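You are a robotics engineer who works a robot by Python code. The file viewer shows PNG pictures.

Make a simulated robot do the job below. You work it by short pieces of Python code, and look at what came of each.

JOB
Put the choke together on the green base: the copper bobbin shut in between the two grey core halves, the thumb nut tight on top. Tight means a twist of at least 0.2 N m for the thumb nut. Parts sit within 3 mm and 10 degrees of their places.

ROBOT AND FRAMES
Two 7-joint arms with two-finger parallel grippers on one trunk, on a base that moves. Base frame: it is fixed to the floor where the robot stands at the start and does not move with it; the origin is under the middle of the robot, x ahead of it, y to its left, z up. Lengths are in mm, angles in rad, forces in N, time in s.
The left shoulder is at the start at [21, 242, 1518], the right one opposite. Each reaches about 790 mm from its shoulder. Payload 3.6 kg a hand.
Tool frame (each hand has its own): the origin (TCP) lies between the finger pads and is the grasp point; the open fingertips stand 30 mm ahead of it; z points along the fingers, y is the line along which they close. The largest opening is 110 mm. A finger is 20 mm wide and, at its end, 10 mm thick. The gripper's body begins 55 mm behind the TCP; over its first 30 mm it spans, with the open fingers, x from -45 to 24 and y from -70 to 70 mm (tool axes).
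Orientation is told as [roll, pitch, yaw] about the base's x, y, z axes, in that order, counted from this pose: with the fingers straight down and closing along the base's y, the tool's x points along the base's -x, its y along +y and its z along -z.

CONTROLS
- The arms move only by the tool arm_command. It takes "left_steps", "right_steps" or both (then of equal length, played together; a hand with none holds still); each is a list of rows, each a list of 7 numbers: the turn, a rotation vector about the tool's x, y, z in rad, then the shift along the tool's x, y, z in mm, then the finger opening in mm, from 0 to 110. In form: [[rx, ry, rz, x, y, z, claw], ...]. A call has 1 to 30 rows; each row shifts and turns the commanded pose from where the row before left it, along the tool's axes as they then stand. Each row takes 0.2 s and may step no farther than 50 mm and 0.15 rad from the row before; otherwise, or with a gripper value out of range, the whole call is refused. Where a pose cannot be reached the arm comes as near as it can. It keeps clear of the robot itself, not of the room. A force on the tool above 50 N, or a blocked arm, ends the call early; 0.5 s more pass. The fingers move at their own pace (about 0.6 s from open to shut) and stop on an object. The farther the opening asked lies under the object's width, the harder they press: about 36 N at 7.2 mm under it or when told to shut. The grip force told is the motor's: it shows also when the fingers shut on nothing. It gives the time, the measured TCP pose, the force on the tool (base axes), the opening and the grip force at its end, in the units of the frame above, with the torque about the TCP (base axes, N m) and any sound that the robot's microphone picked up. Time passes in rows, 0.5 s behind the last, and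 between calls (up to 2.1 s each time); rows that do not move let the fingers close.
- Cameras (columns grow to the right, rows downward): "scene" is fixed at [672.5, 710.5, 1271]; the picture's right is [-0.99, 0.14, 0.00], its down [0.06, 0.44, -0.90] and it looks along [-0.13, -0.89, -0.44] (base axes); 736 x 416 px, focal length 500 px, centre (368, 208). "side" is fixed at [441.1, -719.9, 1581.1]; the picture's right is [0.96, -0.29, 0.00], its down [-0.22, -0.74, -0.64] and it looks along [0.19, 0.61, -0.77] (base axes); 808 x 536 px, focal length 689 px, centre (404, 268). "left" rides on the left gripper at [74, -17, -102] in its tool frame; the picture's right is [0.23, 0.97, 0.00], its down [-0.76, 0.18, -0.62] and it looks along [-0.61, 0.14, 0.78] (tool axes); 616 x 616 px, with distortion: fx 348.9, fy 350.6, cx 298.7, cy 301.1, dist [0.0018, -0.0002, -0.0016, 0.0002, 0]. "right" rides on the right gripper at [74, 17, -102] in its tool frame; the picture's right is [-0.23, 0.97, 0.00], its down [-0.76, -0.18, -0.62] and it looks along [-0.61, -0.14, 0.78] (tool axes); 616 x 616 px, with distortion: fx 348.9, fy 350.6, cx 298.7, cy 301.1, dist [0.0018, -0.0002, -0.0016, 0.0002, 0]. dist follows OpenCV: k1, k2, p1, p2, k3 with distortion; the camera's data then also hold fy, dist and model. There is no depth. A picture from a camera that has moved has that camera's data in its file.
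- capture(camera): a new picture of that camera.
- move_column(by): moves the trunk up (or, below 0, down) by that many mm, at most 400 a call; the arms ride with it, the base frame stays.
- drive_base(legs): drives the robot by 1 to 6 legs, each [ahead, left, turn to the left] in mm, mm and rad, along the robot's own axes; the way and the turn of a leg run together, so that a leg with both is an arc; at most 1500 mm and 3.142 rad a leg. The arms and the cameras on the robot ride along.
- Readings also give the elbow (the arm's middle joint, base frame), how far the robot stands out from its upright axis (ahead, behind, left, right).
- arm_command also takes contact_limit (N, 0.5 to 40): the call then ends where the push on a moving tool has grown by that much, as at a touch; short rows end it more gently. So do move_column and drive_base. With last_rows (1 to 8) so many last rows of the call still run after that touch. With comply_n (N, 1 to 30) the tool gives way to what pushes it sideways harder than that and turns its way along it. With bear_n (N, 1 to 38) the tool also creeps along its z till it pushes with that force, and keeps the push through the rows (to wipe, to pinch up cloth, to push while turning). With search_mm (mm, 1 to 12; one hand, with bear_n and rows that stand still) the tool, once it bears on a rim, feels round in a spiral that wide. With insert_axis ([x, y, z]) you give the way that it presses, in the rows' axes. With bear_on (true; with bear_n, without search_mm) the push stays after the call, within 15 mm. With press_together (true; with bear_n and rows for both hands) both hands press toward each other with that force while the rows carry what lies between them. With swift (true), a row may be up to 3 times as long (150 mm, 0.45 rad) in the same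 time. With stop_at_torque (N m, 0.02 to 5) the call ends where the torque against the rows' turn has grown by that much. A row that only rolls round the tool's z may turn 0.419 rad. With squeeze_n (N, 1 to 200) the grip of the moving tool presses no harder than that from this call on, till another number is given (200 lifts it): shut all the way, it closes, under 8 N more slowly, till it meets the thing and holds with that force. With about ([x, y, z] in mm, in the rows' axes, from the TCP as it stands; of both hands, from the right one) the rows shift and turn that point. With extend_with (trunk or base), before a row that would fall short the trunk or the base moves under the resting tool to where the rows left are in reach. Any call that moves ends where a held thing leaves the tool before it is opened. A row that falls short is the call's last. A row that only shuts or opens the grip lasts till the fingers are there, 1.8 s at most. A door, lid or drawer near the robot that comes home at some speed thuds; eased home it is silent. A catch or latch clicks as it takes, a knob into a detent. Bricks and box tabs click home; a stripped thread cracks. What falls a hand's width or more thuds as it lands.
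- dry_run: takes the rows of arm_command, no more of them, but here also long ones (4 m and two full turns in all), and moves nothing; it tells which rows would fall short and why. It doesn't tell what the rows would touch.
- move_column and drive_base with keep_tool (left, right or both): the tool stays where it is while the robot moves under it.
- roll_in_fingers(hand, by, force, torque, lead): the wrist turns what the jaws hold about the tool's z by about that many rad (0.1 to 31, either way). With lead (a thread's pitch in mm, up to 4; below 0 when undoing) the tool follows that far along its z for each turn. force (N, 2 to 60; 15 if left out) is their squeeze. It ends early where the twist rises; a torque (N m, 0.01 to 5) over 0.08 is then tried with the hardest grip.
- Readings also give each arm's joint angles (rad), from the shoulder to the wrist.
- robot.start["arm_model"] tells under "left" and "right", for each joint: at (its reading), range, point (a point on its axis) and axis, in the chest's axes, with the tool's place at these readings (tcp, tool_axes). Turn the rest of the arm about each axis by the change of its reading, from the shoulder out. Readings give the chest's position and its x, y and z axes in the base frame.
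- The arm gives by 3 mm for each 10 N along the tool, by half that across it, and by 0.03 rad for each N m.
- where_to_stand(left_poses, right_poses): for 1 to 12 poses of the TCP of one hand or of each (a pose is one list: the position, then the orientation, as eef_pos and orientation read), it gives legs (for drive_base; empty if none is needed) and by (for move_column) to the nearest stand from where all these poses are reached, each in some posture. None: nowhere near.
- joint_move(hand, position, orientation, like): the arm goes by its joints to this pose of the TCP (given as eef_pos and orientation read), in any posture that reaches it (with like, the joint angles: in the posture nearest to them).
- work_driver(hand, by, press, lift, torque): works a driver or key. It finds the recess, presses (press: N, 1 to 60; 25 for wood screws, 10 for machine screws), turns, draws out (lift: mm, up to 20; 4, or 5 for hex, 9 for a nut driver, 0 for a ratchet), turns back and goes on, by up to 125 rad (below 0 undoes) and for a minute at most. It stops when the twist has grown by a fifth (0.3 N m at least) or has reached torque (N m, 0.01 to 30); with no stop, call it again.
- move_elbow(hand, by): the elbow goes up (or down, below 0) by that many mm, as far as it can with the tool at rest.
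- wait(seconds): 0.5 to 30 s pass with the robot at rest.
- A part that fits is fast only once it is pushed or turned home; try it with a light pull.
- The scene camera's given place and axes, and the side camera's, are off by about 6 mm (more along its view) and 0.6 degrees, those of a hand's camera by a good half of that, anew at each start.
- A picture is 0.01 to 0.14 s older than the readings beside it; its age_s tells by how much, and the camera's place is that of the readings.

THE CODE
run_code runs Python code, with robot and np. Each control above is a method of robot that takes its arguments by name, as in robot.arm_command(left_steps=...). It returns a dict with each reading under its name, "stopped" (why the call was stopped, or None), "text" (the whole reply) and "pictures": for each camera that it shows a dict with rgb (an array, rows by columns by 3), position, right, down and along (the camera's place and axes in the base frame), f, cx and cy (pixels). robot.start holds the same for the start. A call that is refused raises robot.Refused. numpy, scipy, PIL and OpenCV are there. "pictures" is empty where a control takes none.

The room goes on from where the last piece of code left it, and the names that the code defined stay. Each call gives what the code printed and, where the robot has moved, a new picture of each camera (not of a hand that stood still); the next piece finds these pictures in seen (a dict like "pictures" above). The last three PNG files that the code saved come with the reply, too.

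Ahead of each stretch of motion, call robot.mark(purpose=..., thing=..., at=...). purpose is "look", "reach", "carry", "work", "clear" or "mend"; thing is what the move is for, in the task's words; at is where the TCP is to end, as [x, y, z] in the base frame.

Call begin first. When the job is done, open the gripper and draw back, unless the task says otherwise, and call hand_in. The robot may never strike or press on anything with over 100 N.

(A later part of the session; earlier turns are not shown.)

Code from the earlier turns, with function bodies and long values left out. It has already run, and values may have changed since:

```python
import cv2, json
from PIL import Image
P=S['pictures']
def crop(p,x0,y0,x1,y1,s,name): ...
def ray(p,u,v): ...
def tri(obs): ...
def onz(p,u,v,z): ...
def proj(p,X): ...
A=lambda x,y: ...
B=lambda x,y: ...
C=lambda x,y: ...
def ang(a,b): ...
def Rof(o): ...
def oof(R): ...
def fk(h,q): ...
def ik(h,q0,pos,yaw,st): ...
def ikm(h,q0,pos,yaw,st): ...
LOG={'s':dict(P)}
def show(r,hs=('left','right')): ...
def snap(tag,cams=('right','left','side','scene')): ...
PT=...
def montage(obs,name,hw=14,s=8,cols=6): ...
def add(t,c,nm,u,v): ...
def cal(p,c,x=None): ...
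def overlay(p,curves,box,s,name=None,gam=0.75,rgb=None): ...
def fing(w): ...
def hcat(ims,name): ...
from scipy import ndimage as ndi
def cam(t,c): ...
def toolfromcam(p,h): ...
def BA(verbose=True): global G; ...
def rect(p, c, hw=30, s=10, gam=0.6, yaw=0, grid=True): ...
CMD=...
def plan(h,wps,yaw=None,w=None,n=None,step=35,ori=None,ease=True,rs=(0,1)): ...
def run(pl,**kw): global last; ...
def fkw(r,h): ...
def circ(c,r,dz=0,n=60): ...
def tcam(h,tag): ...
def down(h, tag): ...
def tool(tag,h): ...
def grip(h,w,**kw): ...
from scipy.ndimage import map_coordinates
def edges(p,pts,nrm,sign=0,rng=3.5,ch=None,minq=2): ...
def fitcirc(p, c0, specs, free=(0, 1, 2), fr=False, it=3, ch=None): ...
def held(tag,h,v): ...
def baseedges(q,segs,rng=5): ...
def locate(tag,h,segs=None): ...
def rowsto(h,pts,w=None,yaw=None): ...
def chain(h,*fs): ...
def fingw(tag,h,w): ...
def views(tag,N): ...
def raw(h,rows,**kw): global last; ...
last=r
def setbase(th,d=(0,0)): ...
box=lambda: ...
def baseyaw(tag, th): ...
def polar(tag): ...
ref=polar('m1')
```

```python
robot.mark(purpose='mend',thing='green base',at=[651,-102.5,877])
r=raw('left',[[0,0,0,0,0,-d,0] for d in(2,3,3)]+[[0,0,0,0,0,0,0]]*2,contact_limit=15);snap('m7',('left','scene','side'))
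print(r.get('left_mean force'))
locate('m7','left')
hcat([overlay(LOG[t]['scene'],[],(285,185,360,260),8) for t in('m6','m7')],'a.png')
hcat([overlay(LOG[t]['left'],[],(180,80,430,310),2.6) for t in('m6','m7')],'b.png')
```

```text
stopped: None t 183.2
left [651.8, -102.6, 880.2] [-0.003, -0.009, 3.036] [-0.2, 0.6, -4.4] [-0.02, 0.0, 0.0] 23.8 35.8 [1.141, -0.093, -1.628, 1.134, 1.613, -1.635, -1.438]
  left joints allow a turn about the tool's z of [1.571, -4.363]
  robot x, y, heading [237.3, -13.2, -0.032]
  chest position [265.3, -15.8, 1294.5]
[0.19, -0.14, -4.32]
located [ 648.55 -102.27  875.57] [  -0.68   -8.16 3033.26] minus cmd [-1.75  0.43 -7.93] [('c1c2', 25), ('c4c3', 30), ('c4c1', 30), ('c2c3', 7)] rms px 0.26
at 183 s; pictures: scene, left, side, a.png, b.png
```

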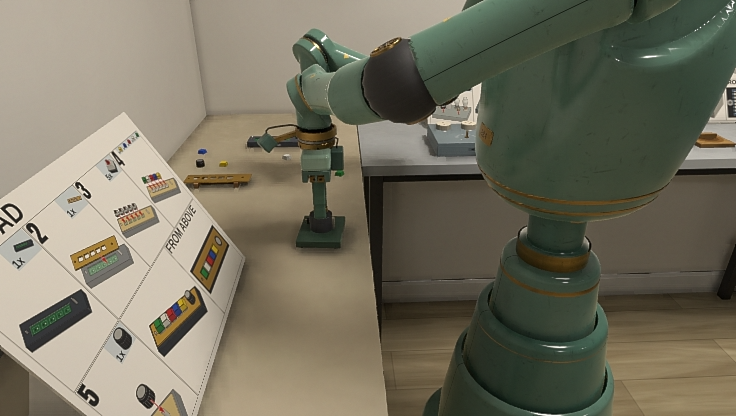

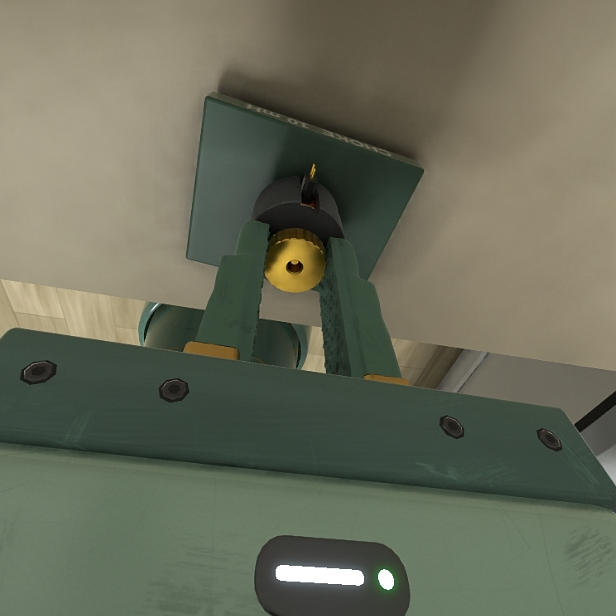

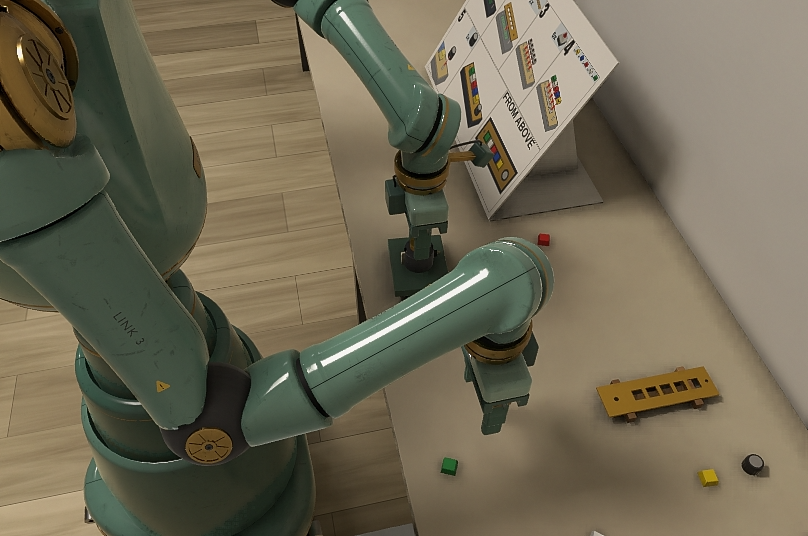

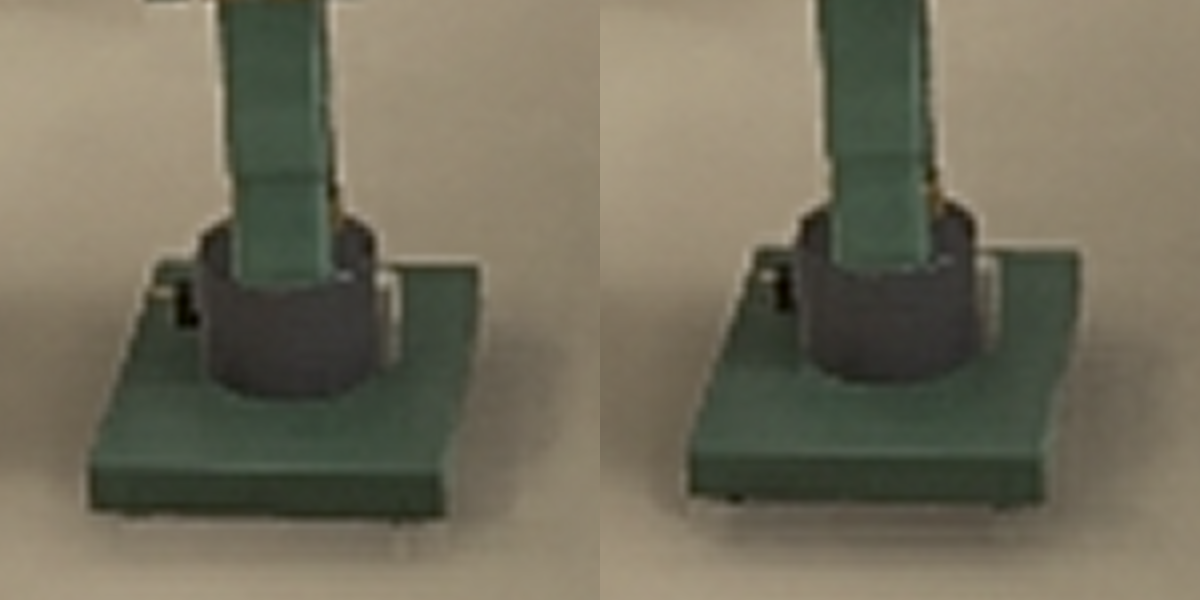

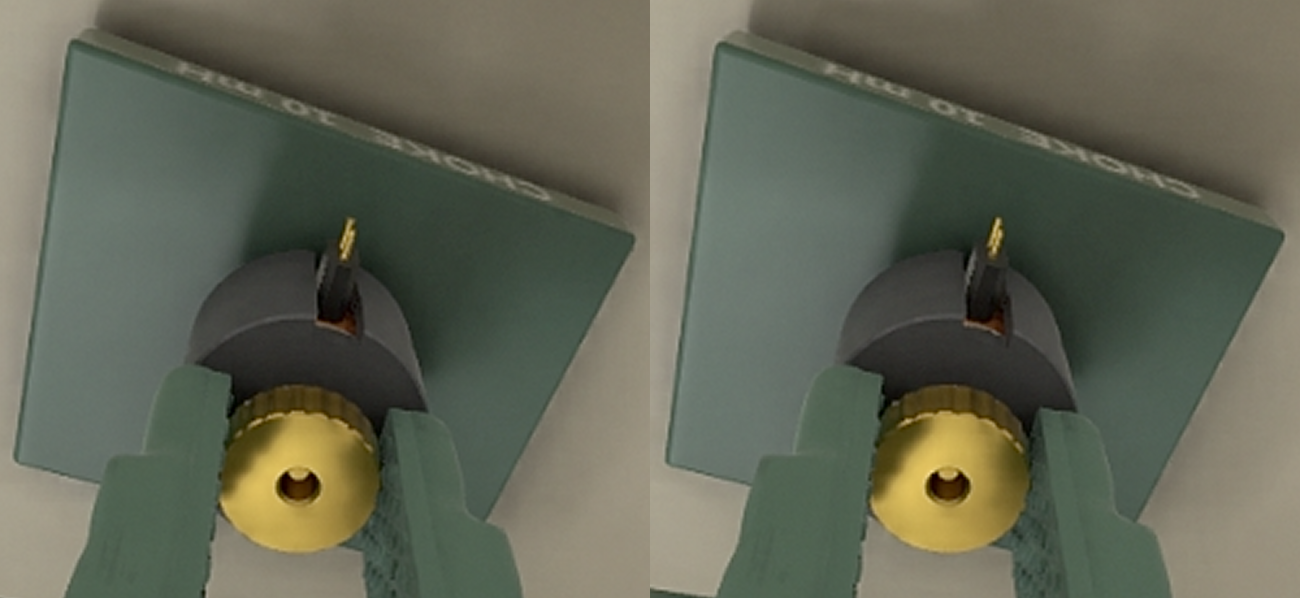

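```python
w=np.r_[.3,.7,np.ones(20),.7,.3];w*=3.25/w.sum()
dz=np.zeros(24);dz[:2]=-1.5;dz[-3:]=1
r=raw('left',[[0,0,-float(a),0,0,float(d),0] for a,d in zip(w,dz)]);snap('m8',('left','scene'))
if not r['stopped']:
    r=raw('left',[[0,0,0,0,0,d,0] for d in(2,2,1.5,1,1,1)],contact_limit=5);snap('m9',('left','scene','side'))
    print(baseyaw('m9',0.0));locate('m9','left');setbase(0)
    hcat([overlay(cam('m9','scene'),box(),(280,195,365,260),8),overlay(cam('m9','side'),box(),(368,225,468,305),6.5)],'a.png')
    hcat([overlay(LOG[t]['left'],[],(235,160,355,305),5) for t in('m7','m9')],'b.png')
```

```text
stopped: None t 188.4
left [650.8, -103.8, 879.2] [0.008, 0.007, 0.0] [0.4, 1.1, -10.4] [0.0, 0.02, 0.01] 23.8 35.5 [1.192, -0.099, -1.709, 1.138, 1.663, -1.574, 1.81]
  left joints allow a turn about the tool's z of [4.712, -1.222]
  robot x, y, heading [237.3, -13.2, -0.032]
  chest position [266.1, -15.3, 1291.6]
stopped: None t 190.3
left [652.6, -103.0, 876.4] [0.001, 0.008, -0.002] [-0.8, -1.1, -9.1] [-0.14, 0.01, -0.08] 23.8 35.5 [1.183, -0.099, -1.707, 1.127, 1.653, -1.562, 1.796]
  left joints allow a turn about the tool's z of [4.712, -1.222]
  robot x, y, heading [237.3, -13.2, -0.032]
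  chest position [265.7, -15.4, 1291.6]
(np.float64(-0.0007787714413589053), array([-0.01,  0.  , -0.  ]))
located [ 652.34 -101.8   875.78] [ 1.87  7.21 -4.16] minus cmd [ 2.04  0.9  -7.72] [('c1c2', 25), ('c4c3', 30), ('c4c1', 30), ('c2c3', 7)] rms px 0.27
at 190 s; pictures: scene, left, side, a.png, b.png
```

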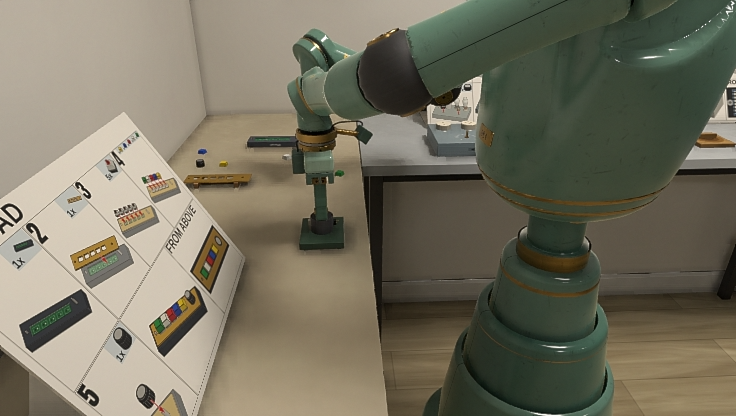

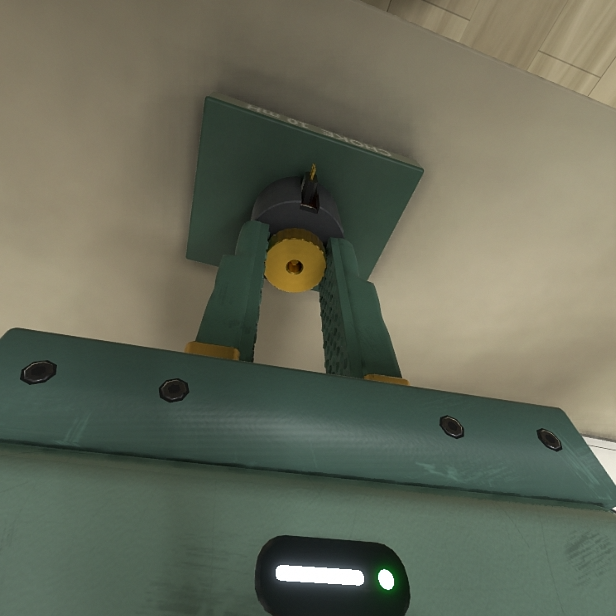

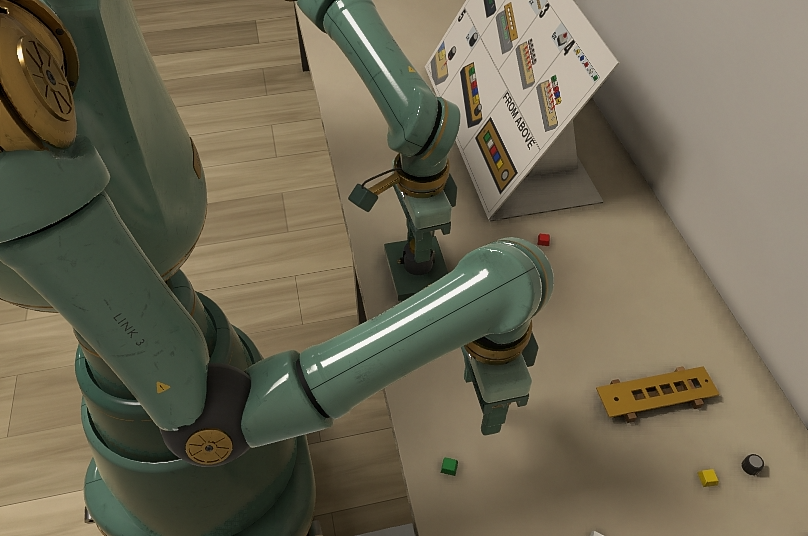

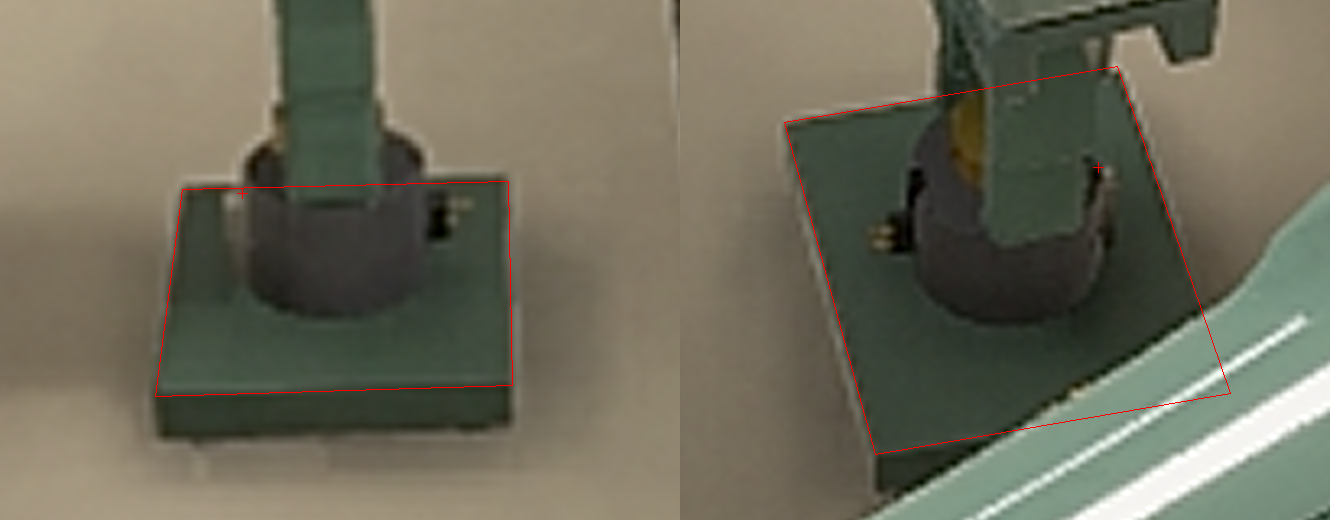

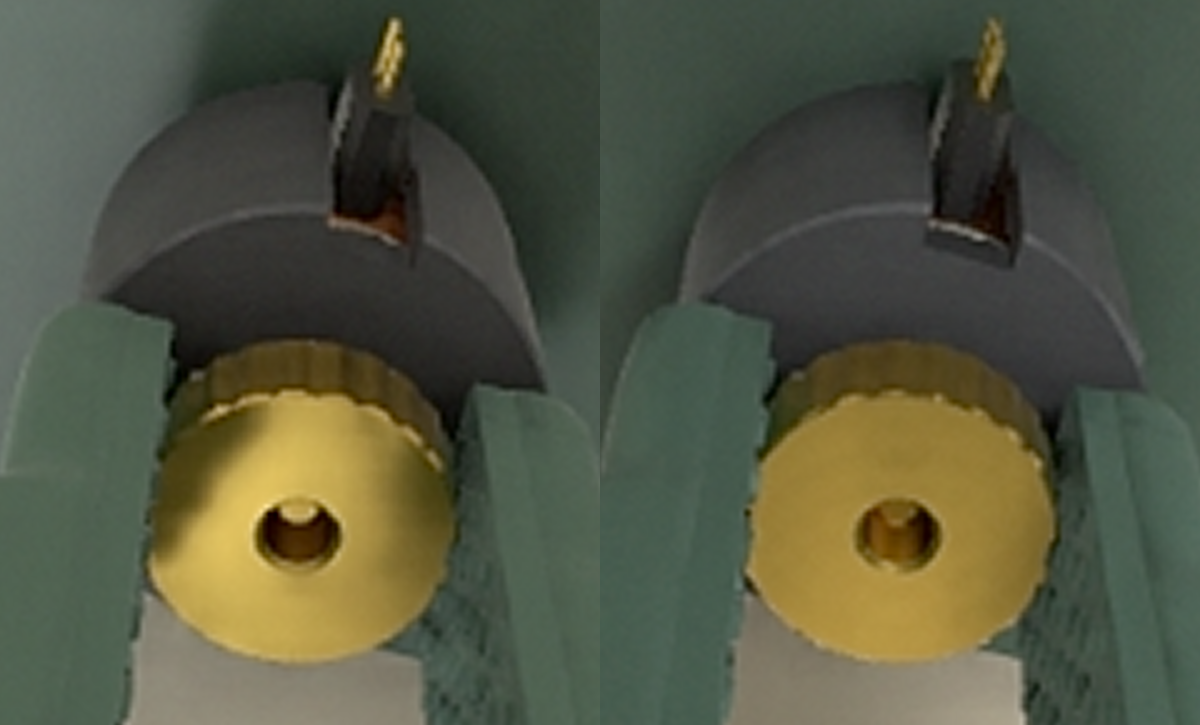

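```python
def shift(c,t0,t1,bx):
    g=[cv2.cvtColor(LOG[t][c]['rgb'],cv2.COLOR_RGB2GRAY).astype(np.float32)[bx[1]:bx[3],bx[0]:bx[2]] for t in(t0,t1)]
    return cv2.findTransformECC(g[0],g[1],np.eye(2,3,dtype=np.float32),cv2.MOTION_TRANSLATION)[1][:,2]
for t in('n8','m8','m9'): print(t,shift('scene','n7',t,(292,235,352,256)),shift('scene','n7',t,(335,212,350,224)))
for t in('n7','m6','m7','m8','m9'): print(t,LOG[t]['scene']['rgb'][240:255,315:330].mean((1,2)).round())
r=robot.wait(seconds=0.5);show(r,['left']);print(r['left_mean force'],r['right_mean force'],r['right_eef_pos'])
```

```text
n8 [-0.12 -0.02] [0.03 0.05]
m8 [-0.37 -1.05] [-0.66 -2.02]
m9 [-0.01 -0.5 ] [ 0.01 -0.68]
n7 [46. 45. 48. 55. 32. 32. 31. 31. 29. 28. 69. 78. 79. 85. 88.]
m6 [46. 46. 48. 55. 29. 28. 28. 28. 26. 30. 77. 81. 82. 88. 90.]
m7 [48. 54. 32. 29. 31. 31. 30. 30. 55. 54. 57. 67. 64. 75. 85.]
m8 [48. 51. 33. 32. 32. 32. 30. 35. 54. 55. 57. 66. 66. 76. 86.]
m9 [46. 46. 50. 41. 31. 31. 30. 30. 26. 51. 69. 77. 79. 84. 93.]
stopped: None t 190.8
left [652.7, -102.9, 876.3] [0.001, 0.008, -0.002] [-1.4, -1.3, -7.7] [-0.17, -0.02, -0.07] 23.8 35.4 [1.183, -0.099, -1.707, 1.127, 1.653, -1.562, 1.796]
  robot x, y, heading [237.3, -13.2, -0.032]
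  chest position [265.7, -15.3, 1291.6]
[-0.8, -0.9, -8.39] [-0.34, 0.13, 0.44] [642.5, -369.7, 903.3]
at 191 s; pictures: scene, side
```

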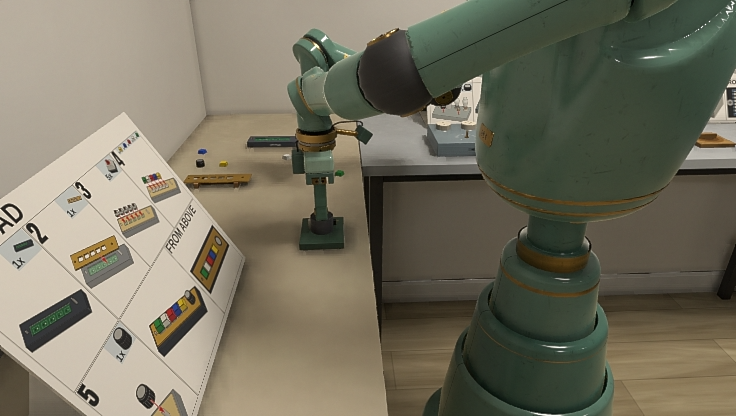

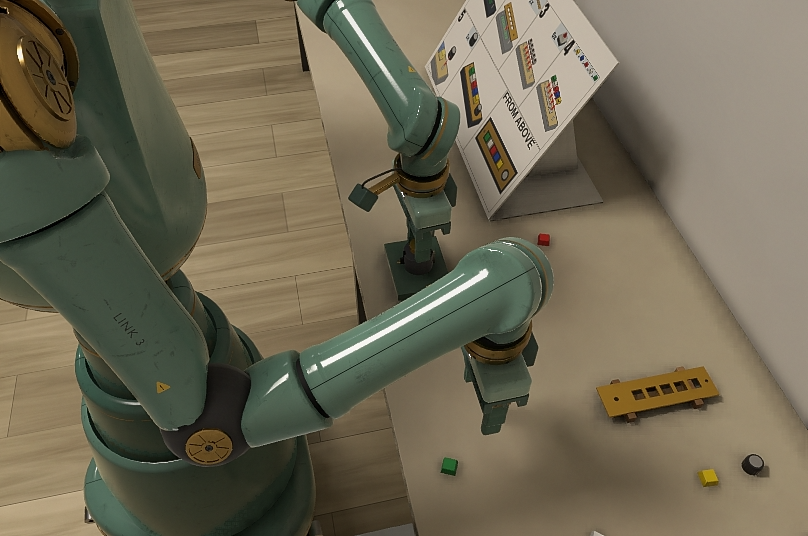

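```python
r=raw('left',[[0,0,0,0,0,d,0] for d in(1,1,1,.7)]+[[0,0,0,0,0,0,0]]*2,contact_limit=10);snap('m10',('left','scene','side'))
print(r.get('left_mean force'))
for t in('m9','m10'): print(t,shift('scene','n7',t,(292,235,352,256)),shift('scene','n7',t,(335,212,350,224)))
print(baseyaw('m10',0.0));locate('m10','left')
hcat([overlay(LOG[t]['left'],[],(235,160,355,305),5) for t in('m9','m10')],'b.png')
```

```text
stopped: stopped in row 4 (left hand): the force on the tool changed by as much as was asked; the commanded pose now lies on the row's line, as far along as the tool got t 192.2
left [652.6, -102.8, 876.0] [0.003, 0.004, -0.003] [0.0, -1.2, -9.9] [0.01, -0.02, -0.02] 23.8 36.0 [1.183, -0.101, -1.707, 1.126, 1.651, -1.564, 1.798]
  left joints allow a turn about the tool's z of [4.712, -1.222]
  robot x, y, heading [237.4, -13.2, -0.032]
  chest position [265.7, -15.2, 1291.5]
  stopped in row 4 (left hand) the force on the tool changed by as much as was asked; the commanded pose now lies on the row's line, as far along as the tool got
None
m9 [-0.01 -0.5 ] [ 0.01 -0.68]
m10 [-0.55 -0.21] [-0.53  0.01]
(np.float64(-0.0004549121580075406), array([-0.,  0., -0.]))
located [ 651.85 -101.73  875.8 ] [ 3.76  5.97 -2.42] minus cmd [ 1.55  0.97 -7.7 ] [('c1c2', 25), ('c4c3', 30), ('c4c1', 30), ('c2c3', 9)] rms px 0.16
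at 192 s; pictures: scene, side, b.png
```

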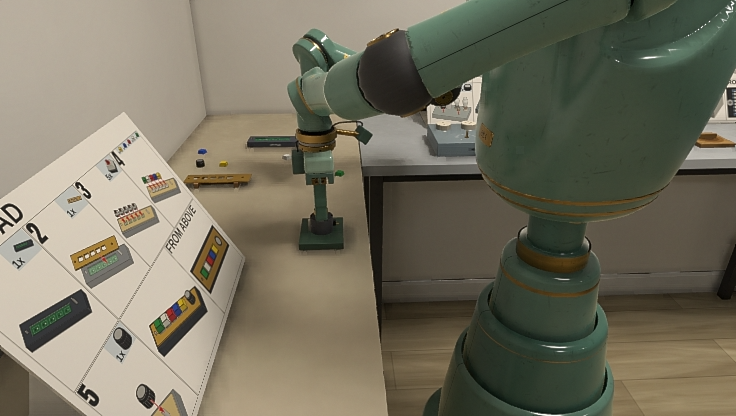

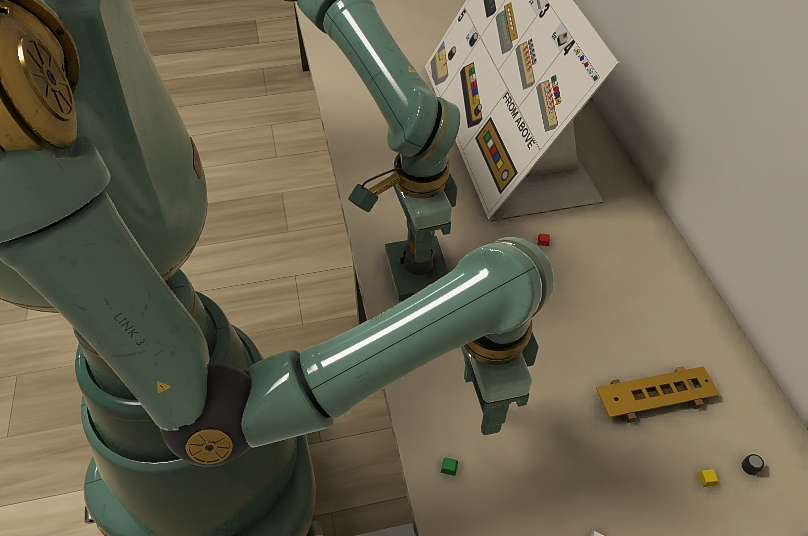

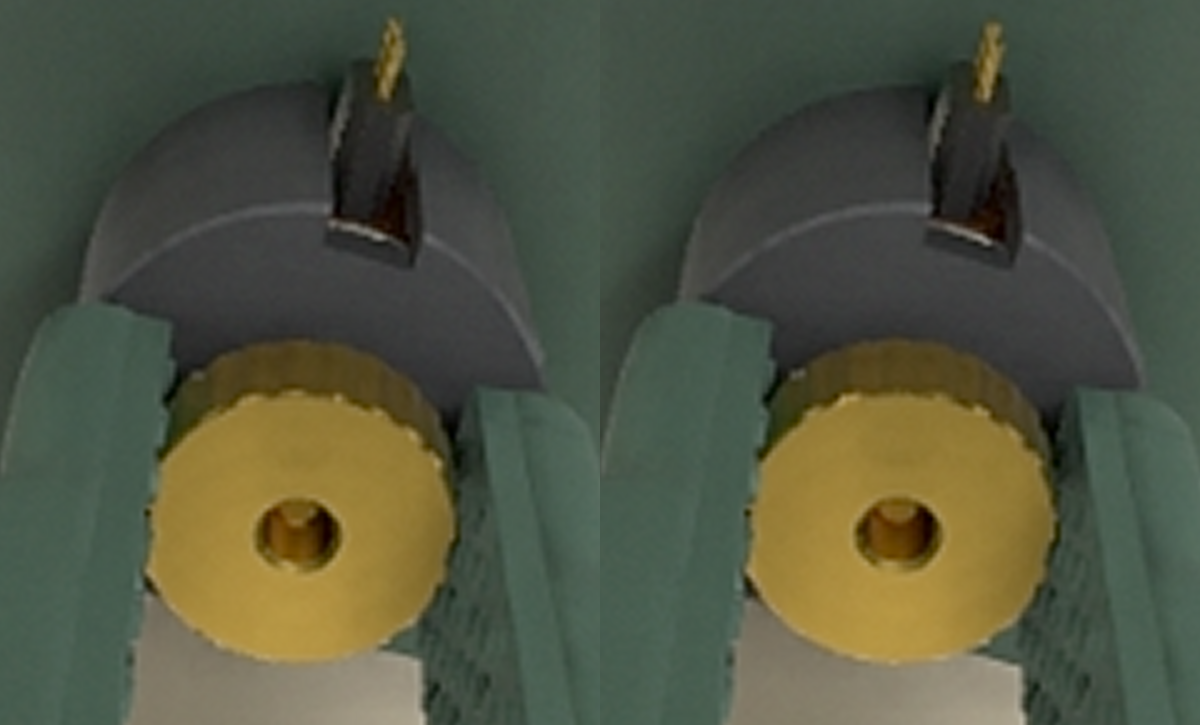

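```python
robot.mark(purpose='work',thing='thumb nut',at=[651.5,-102.7,880])
r=raw('left',[[0,0,0,0,0,0,34],[0,0,0,0.7,0,-1.5,34]]);snap('f0',('left','scene','side'))
print(baseyaw('f0',0.0));locate('f0','left')
print(shift('scene','n7','f0',(292,235,352,256)))
hcat([overlay(LOG[t]['left'],[],(235,160,355,305),5) for t in('m10','f0')],'b.png')
```

```text
stopped: None t 193.2
left [651.8, -104.1, 876.6] [0.004, 0.007, -0.003] [-0.1, 0.0, 0.7] [0.01, 0.01, 0.0] 33.7 0.0 [1.185, -0.103, -1.705, 1.126, 1.655, -1.569, 1.798]
  left joints allow a turn about the tool's z of [4.712, -1.222]
  robot x, y, heading [237.3, -13.2, -0.032]
  chest position [264.5, -14.6, 1293.1]
(np.float64(-0.0030412878034576304), array([-0.01,  0.  , -0.  ]))
located [ 651.84 -101.96  877.52] [ 4.17  7.75 -4.4 ] minus cmd [ 1.54  0.74 -5.98] [('c1c2', 24), ('c4c3', 30), ('c4c1', 30), ('c2c3', 11)] rms px 0.23
[-0.62 -0.33]
at 193 s; pictures: scene, left, side, b.png
```

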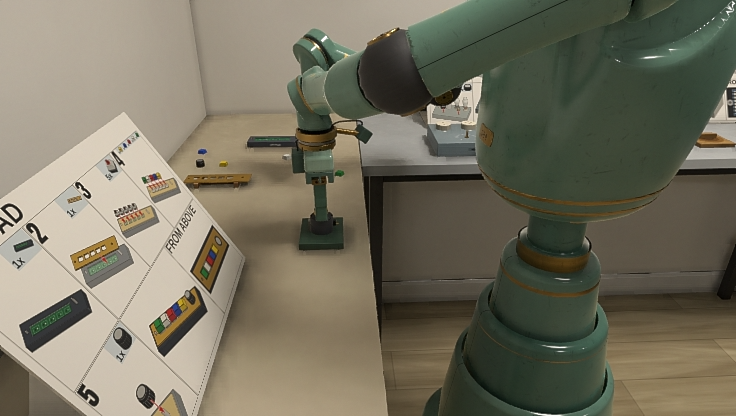

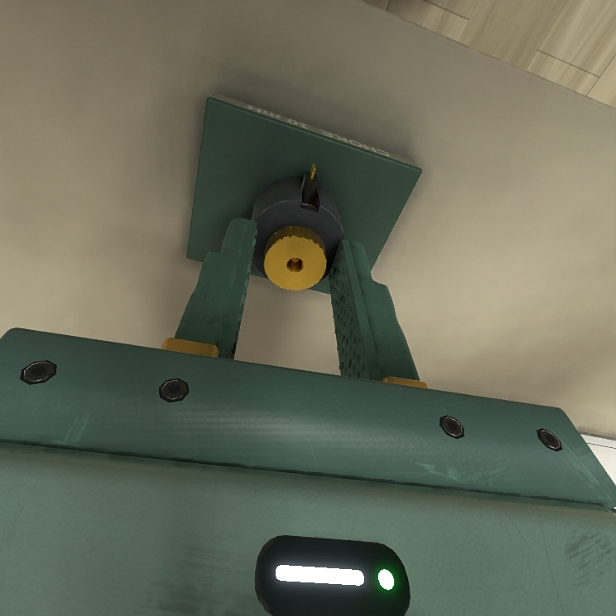

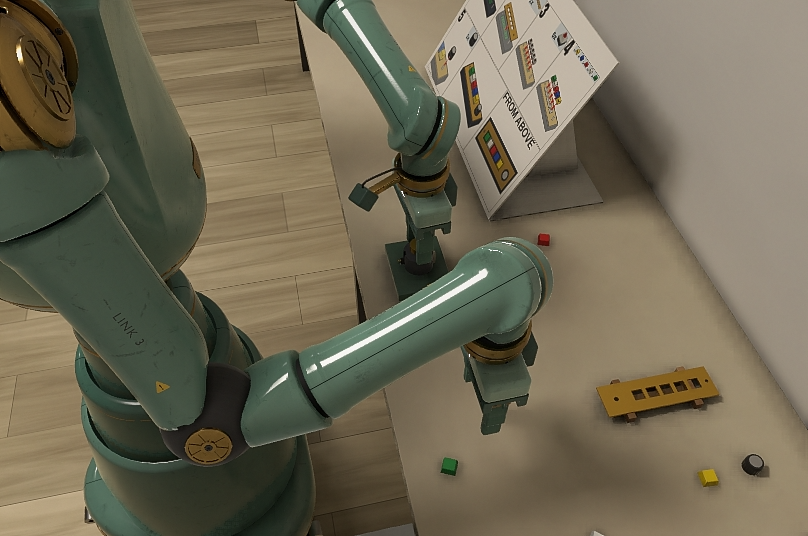

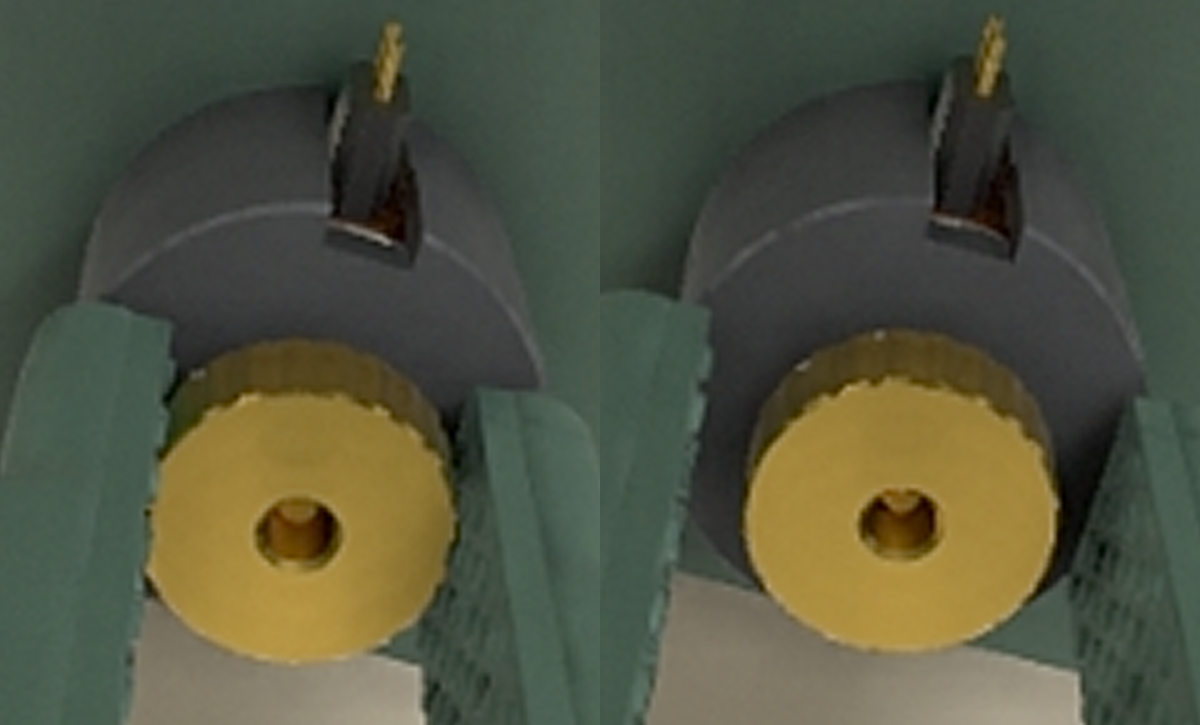

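```python
r=raw('left',[[0,0,0,0.5,0,-2,30],[0,0,0,0,0,0,0]]);snap('f1',('left',));locate('f1','left')
t0=r['left_ft_torque'][2];lim=float(np.clip(0.3-t0,0.25,0.4));print(t0,lim)
r=raw('left',[[0,0,0,0,0,0,0]]*5+[[0,0,.008,0,0,0,0]]*14,bear_n=16,stop_at_torque=lim);snap('f2',('left','scene','side'))
print(baseyaw('f2',0.0));locate('f2','left')
ref=polar('f1');v=polar('f2');cc=[np.dot(ref[40:-40],np.roll(v,-s)[40:-40]) for s in range(-28,29)];print('nut in fingers, deg',(np.argmax(cc)-28)*.25)
hcat([overlay(LOG[t]['left'],[],(235,160,355,305),5) for t in('f1','f2')],'b.png')
```

```text
stopped: None t 194.5
left [651.7, -104.0, 877.9] [0.006, 0.007, -0.003] [0.3, 0.3, -3.2] [-0.03, 0.07, 0.06] 23.4 36.1 [1.187, -0.098, -1.705, 1.136, 1.656, -1.573, 1.808]
  left joints allow a turn about the tool's z of [4.712, -1.222]
  robot x, y, heading [237.3, -13.2, -0.032]
  chest position [264.9, -15.9, 1292.5]
located [ 650.96 -101.85  878.09] [ 6.72  7.33 -5.16] minus cmd [ 0.66  0.85 -5.41] [('c1c2', 25), ('c4c3', 30), ('c4c1', 30), ('c2c3', 9)] rms px 0.15
0.06 0.25
stopped: stopped in row 19 (left hand): the torque grew by the amount asked; the commanded pose is now the measured one t 200.4
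left [652.6, -103.0, 877.5] [0.001, 0.007, -0.092] [-1.4, 2.6, 0.2] [0.04, 0.15, 0.05] 23.5 36.3 [1.18, -0.099, -1.698, 1.127, 1.649, -1.573, 1.71]
  left joints allow a turn about the tool's z of [4.712, -1.222]
  robot x, y, heading [237.3, -13.3, -0.032]
  chest position [264.7, -13.8, 1292.8]
  stopped in row 19 (left hand) the torque grew by the amount asked; the commanded pose is now the measured one
(np.float64(-0.0013290709108500379), array([-0.01,  0.  ,  0.  ]))
located [ 651.03 -101.89  877.16] [  4.86   7.49 -93.02] minus cmd [ 0.73  0.81 -6.34] [('c1c2', 27), ('c4c3', 30), ('c4c1', 30), ('c2c3', 6)] rms px 0.15
nut in fingers, deg 4.5
at 200 s; pictures: scene, left, side, b.png
```

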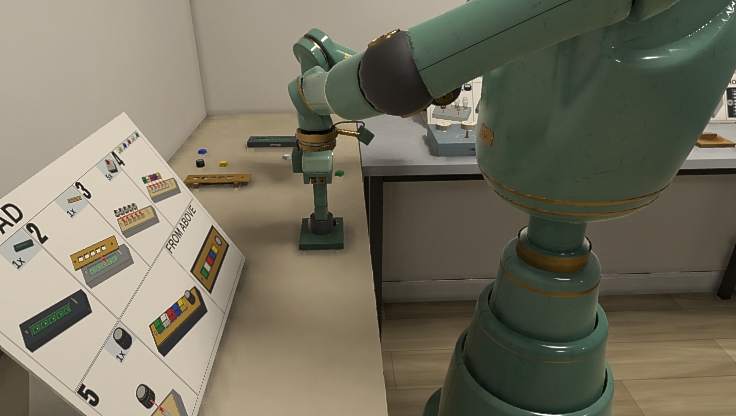

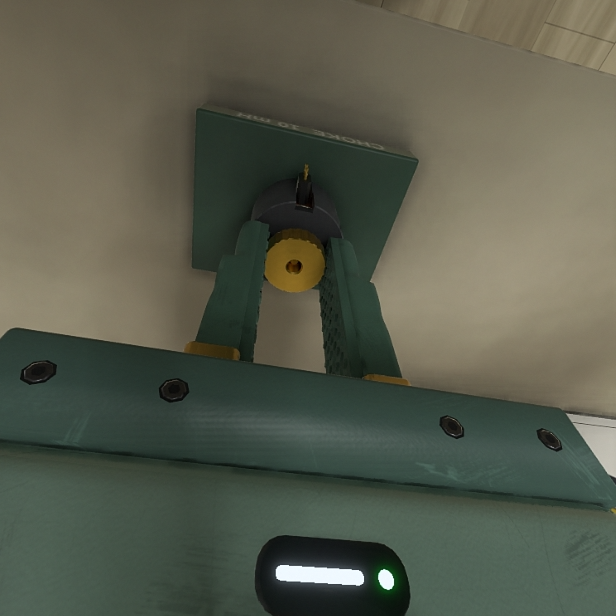

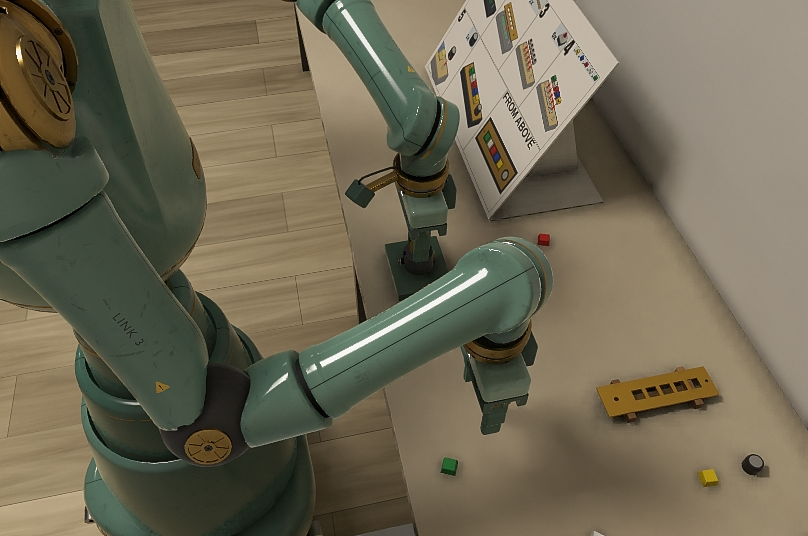

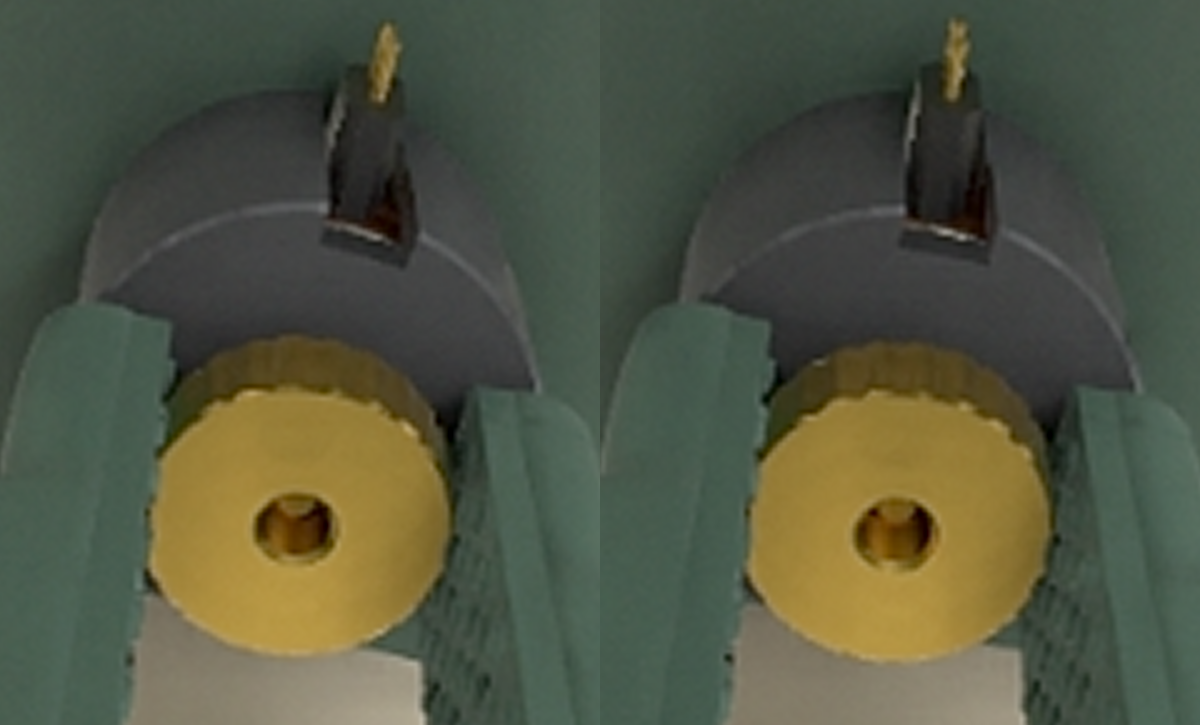

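```python
CMD['left']=dict(p=np.array([652,-103,877.5]),R=Rof([0.002,0.007,-0.092]),w=0)
p0=CMD['left']['p']
robot.mark(purpose='clear',thing='thumb nut',at=[605,-20,965])
r=run({'left':chain('left',lambda:rowsto('left',[p0],w=55),lambda:plan('left',[p0+[0,0,35],[605,-20,965]],n=7))});snap('z',('left','scene','side'))
print(baseyaw('z',0.0));locate('z','left')
ax=PT['studtop'][:2];q=cam('z','left');u,v=proj(q,[*ax,840])[0]
cur=[circ([*ax,861],12.7,n=30),circ([*ax,846.8],21.2),circ([*ax,817.4],21.2)]
hcat([overlay(q,cur,(u-60,v-60,u+60,v+60),5.5),overlay(LOG['z']['scene'],[],(290,190,355,255),10)],'a.png')
Image.fromarray(np.hstack([P['scene']['rgb'][100:400,150:400],LOG['z']['scene']['rgb'][100:400,150:400]])).resize((1250,750)).save('b.png')
```

```text
left cmd [605. -20. 965.] read-cmd [ 1.2 -1.9 -4.2] ori [-1. -0.  0.]
stopped: None t 203.3
left [606.2, -21.9, 960.8] [0.001, 0.007, -0.092] [-0.1, 0.3, 0.6] [-0.02, -0.01, 0.0] 55.0 0.2 [1.36, 0.236, -1.714, 1.766, 1.792, -1.717, 2.037]
  left joints allow a turn about the tool's z of [5.061, -1.047]
  robot x, y, heading [237.3, -13.2, -0.032]
  chest position [265.0, -14.0, 1292.9]
(np.float64(-0.0021105100800373317), array([-0.  ,  0.  ,  0.01, -0.  ]))
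located [606.31 -21.06 960.02] [  2.94   7.23 -92.21] minus cmd [ 1.31 -1.06 -4.98] [('c1c2', 30), ('c4c3', 30), ('c4c1', 30), ('c2c3', 13)] rms px 0.31
at 203 s; pictures: scene, left, side, a.png, b.png
```

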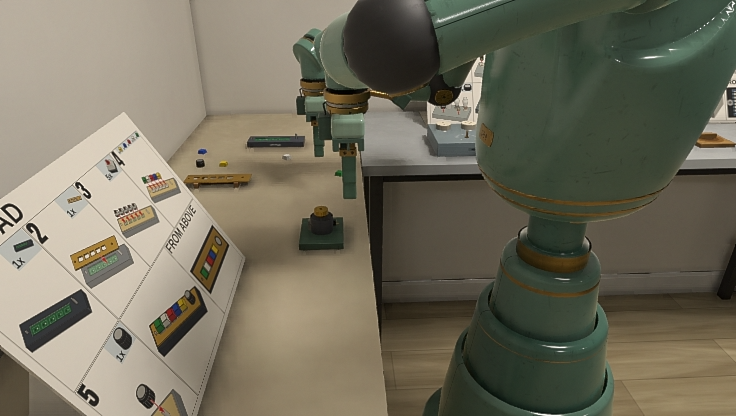

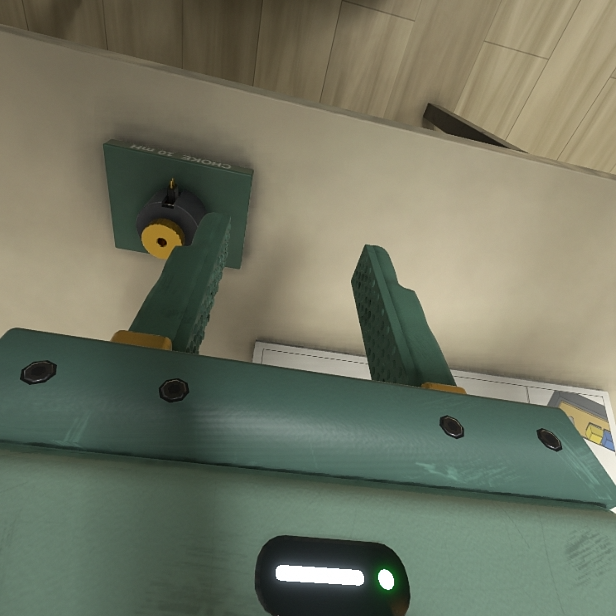

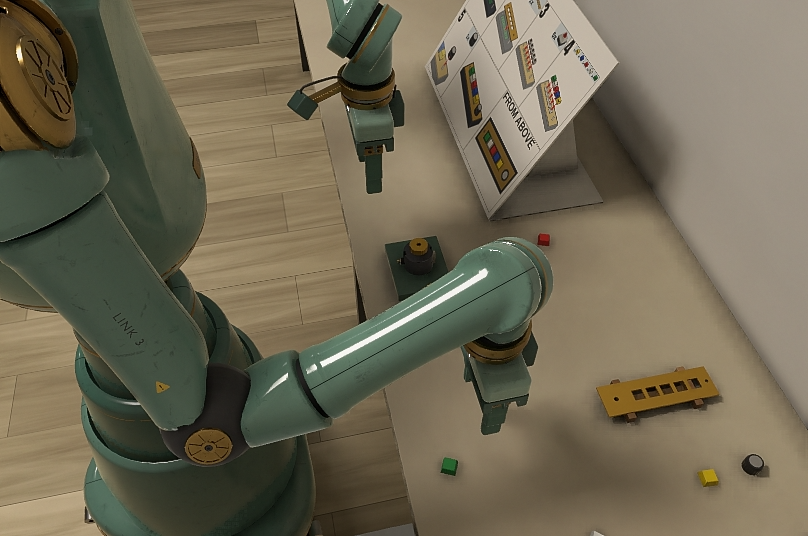

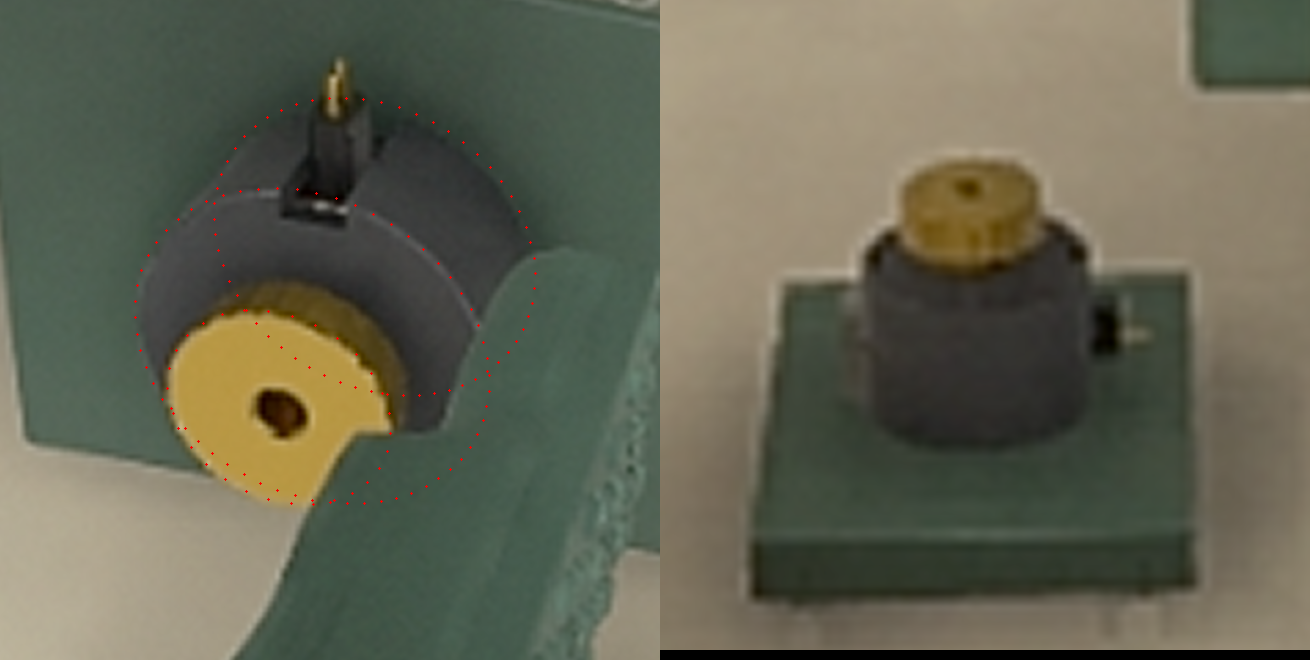

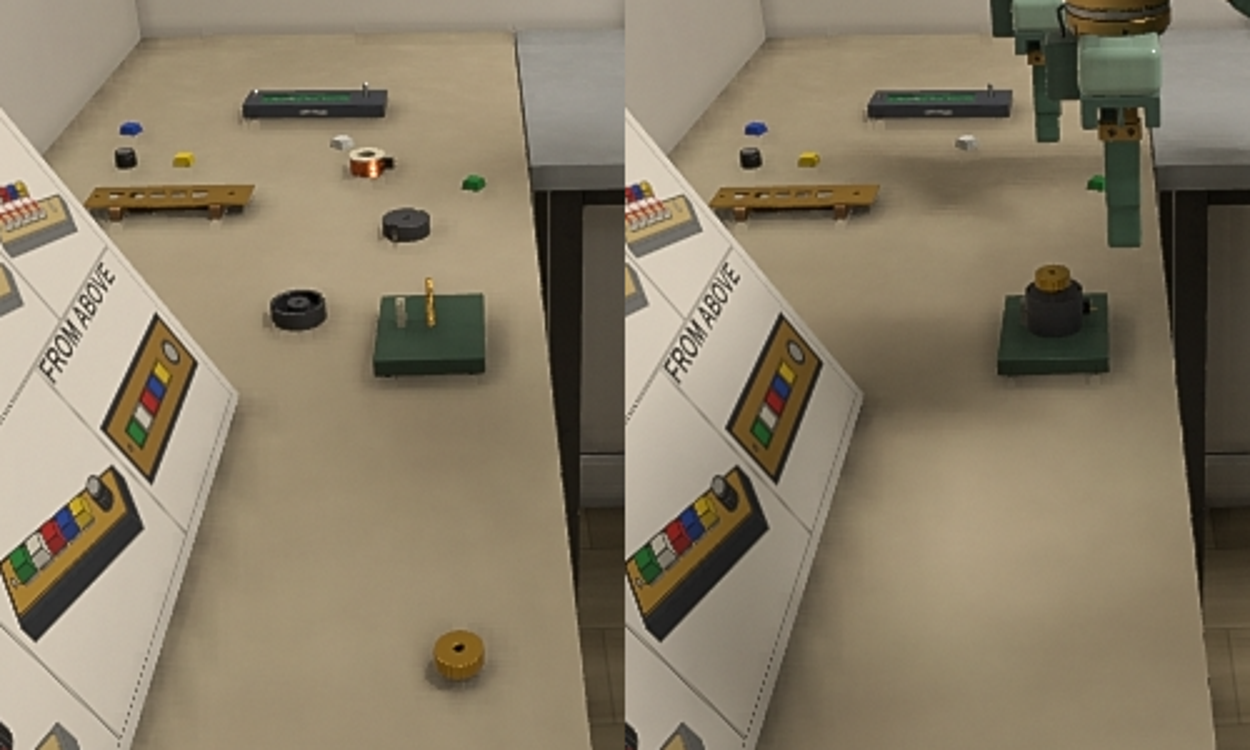

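Request:
hand_in()

```text
Handed in.
```

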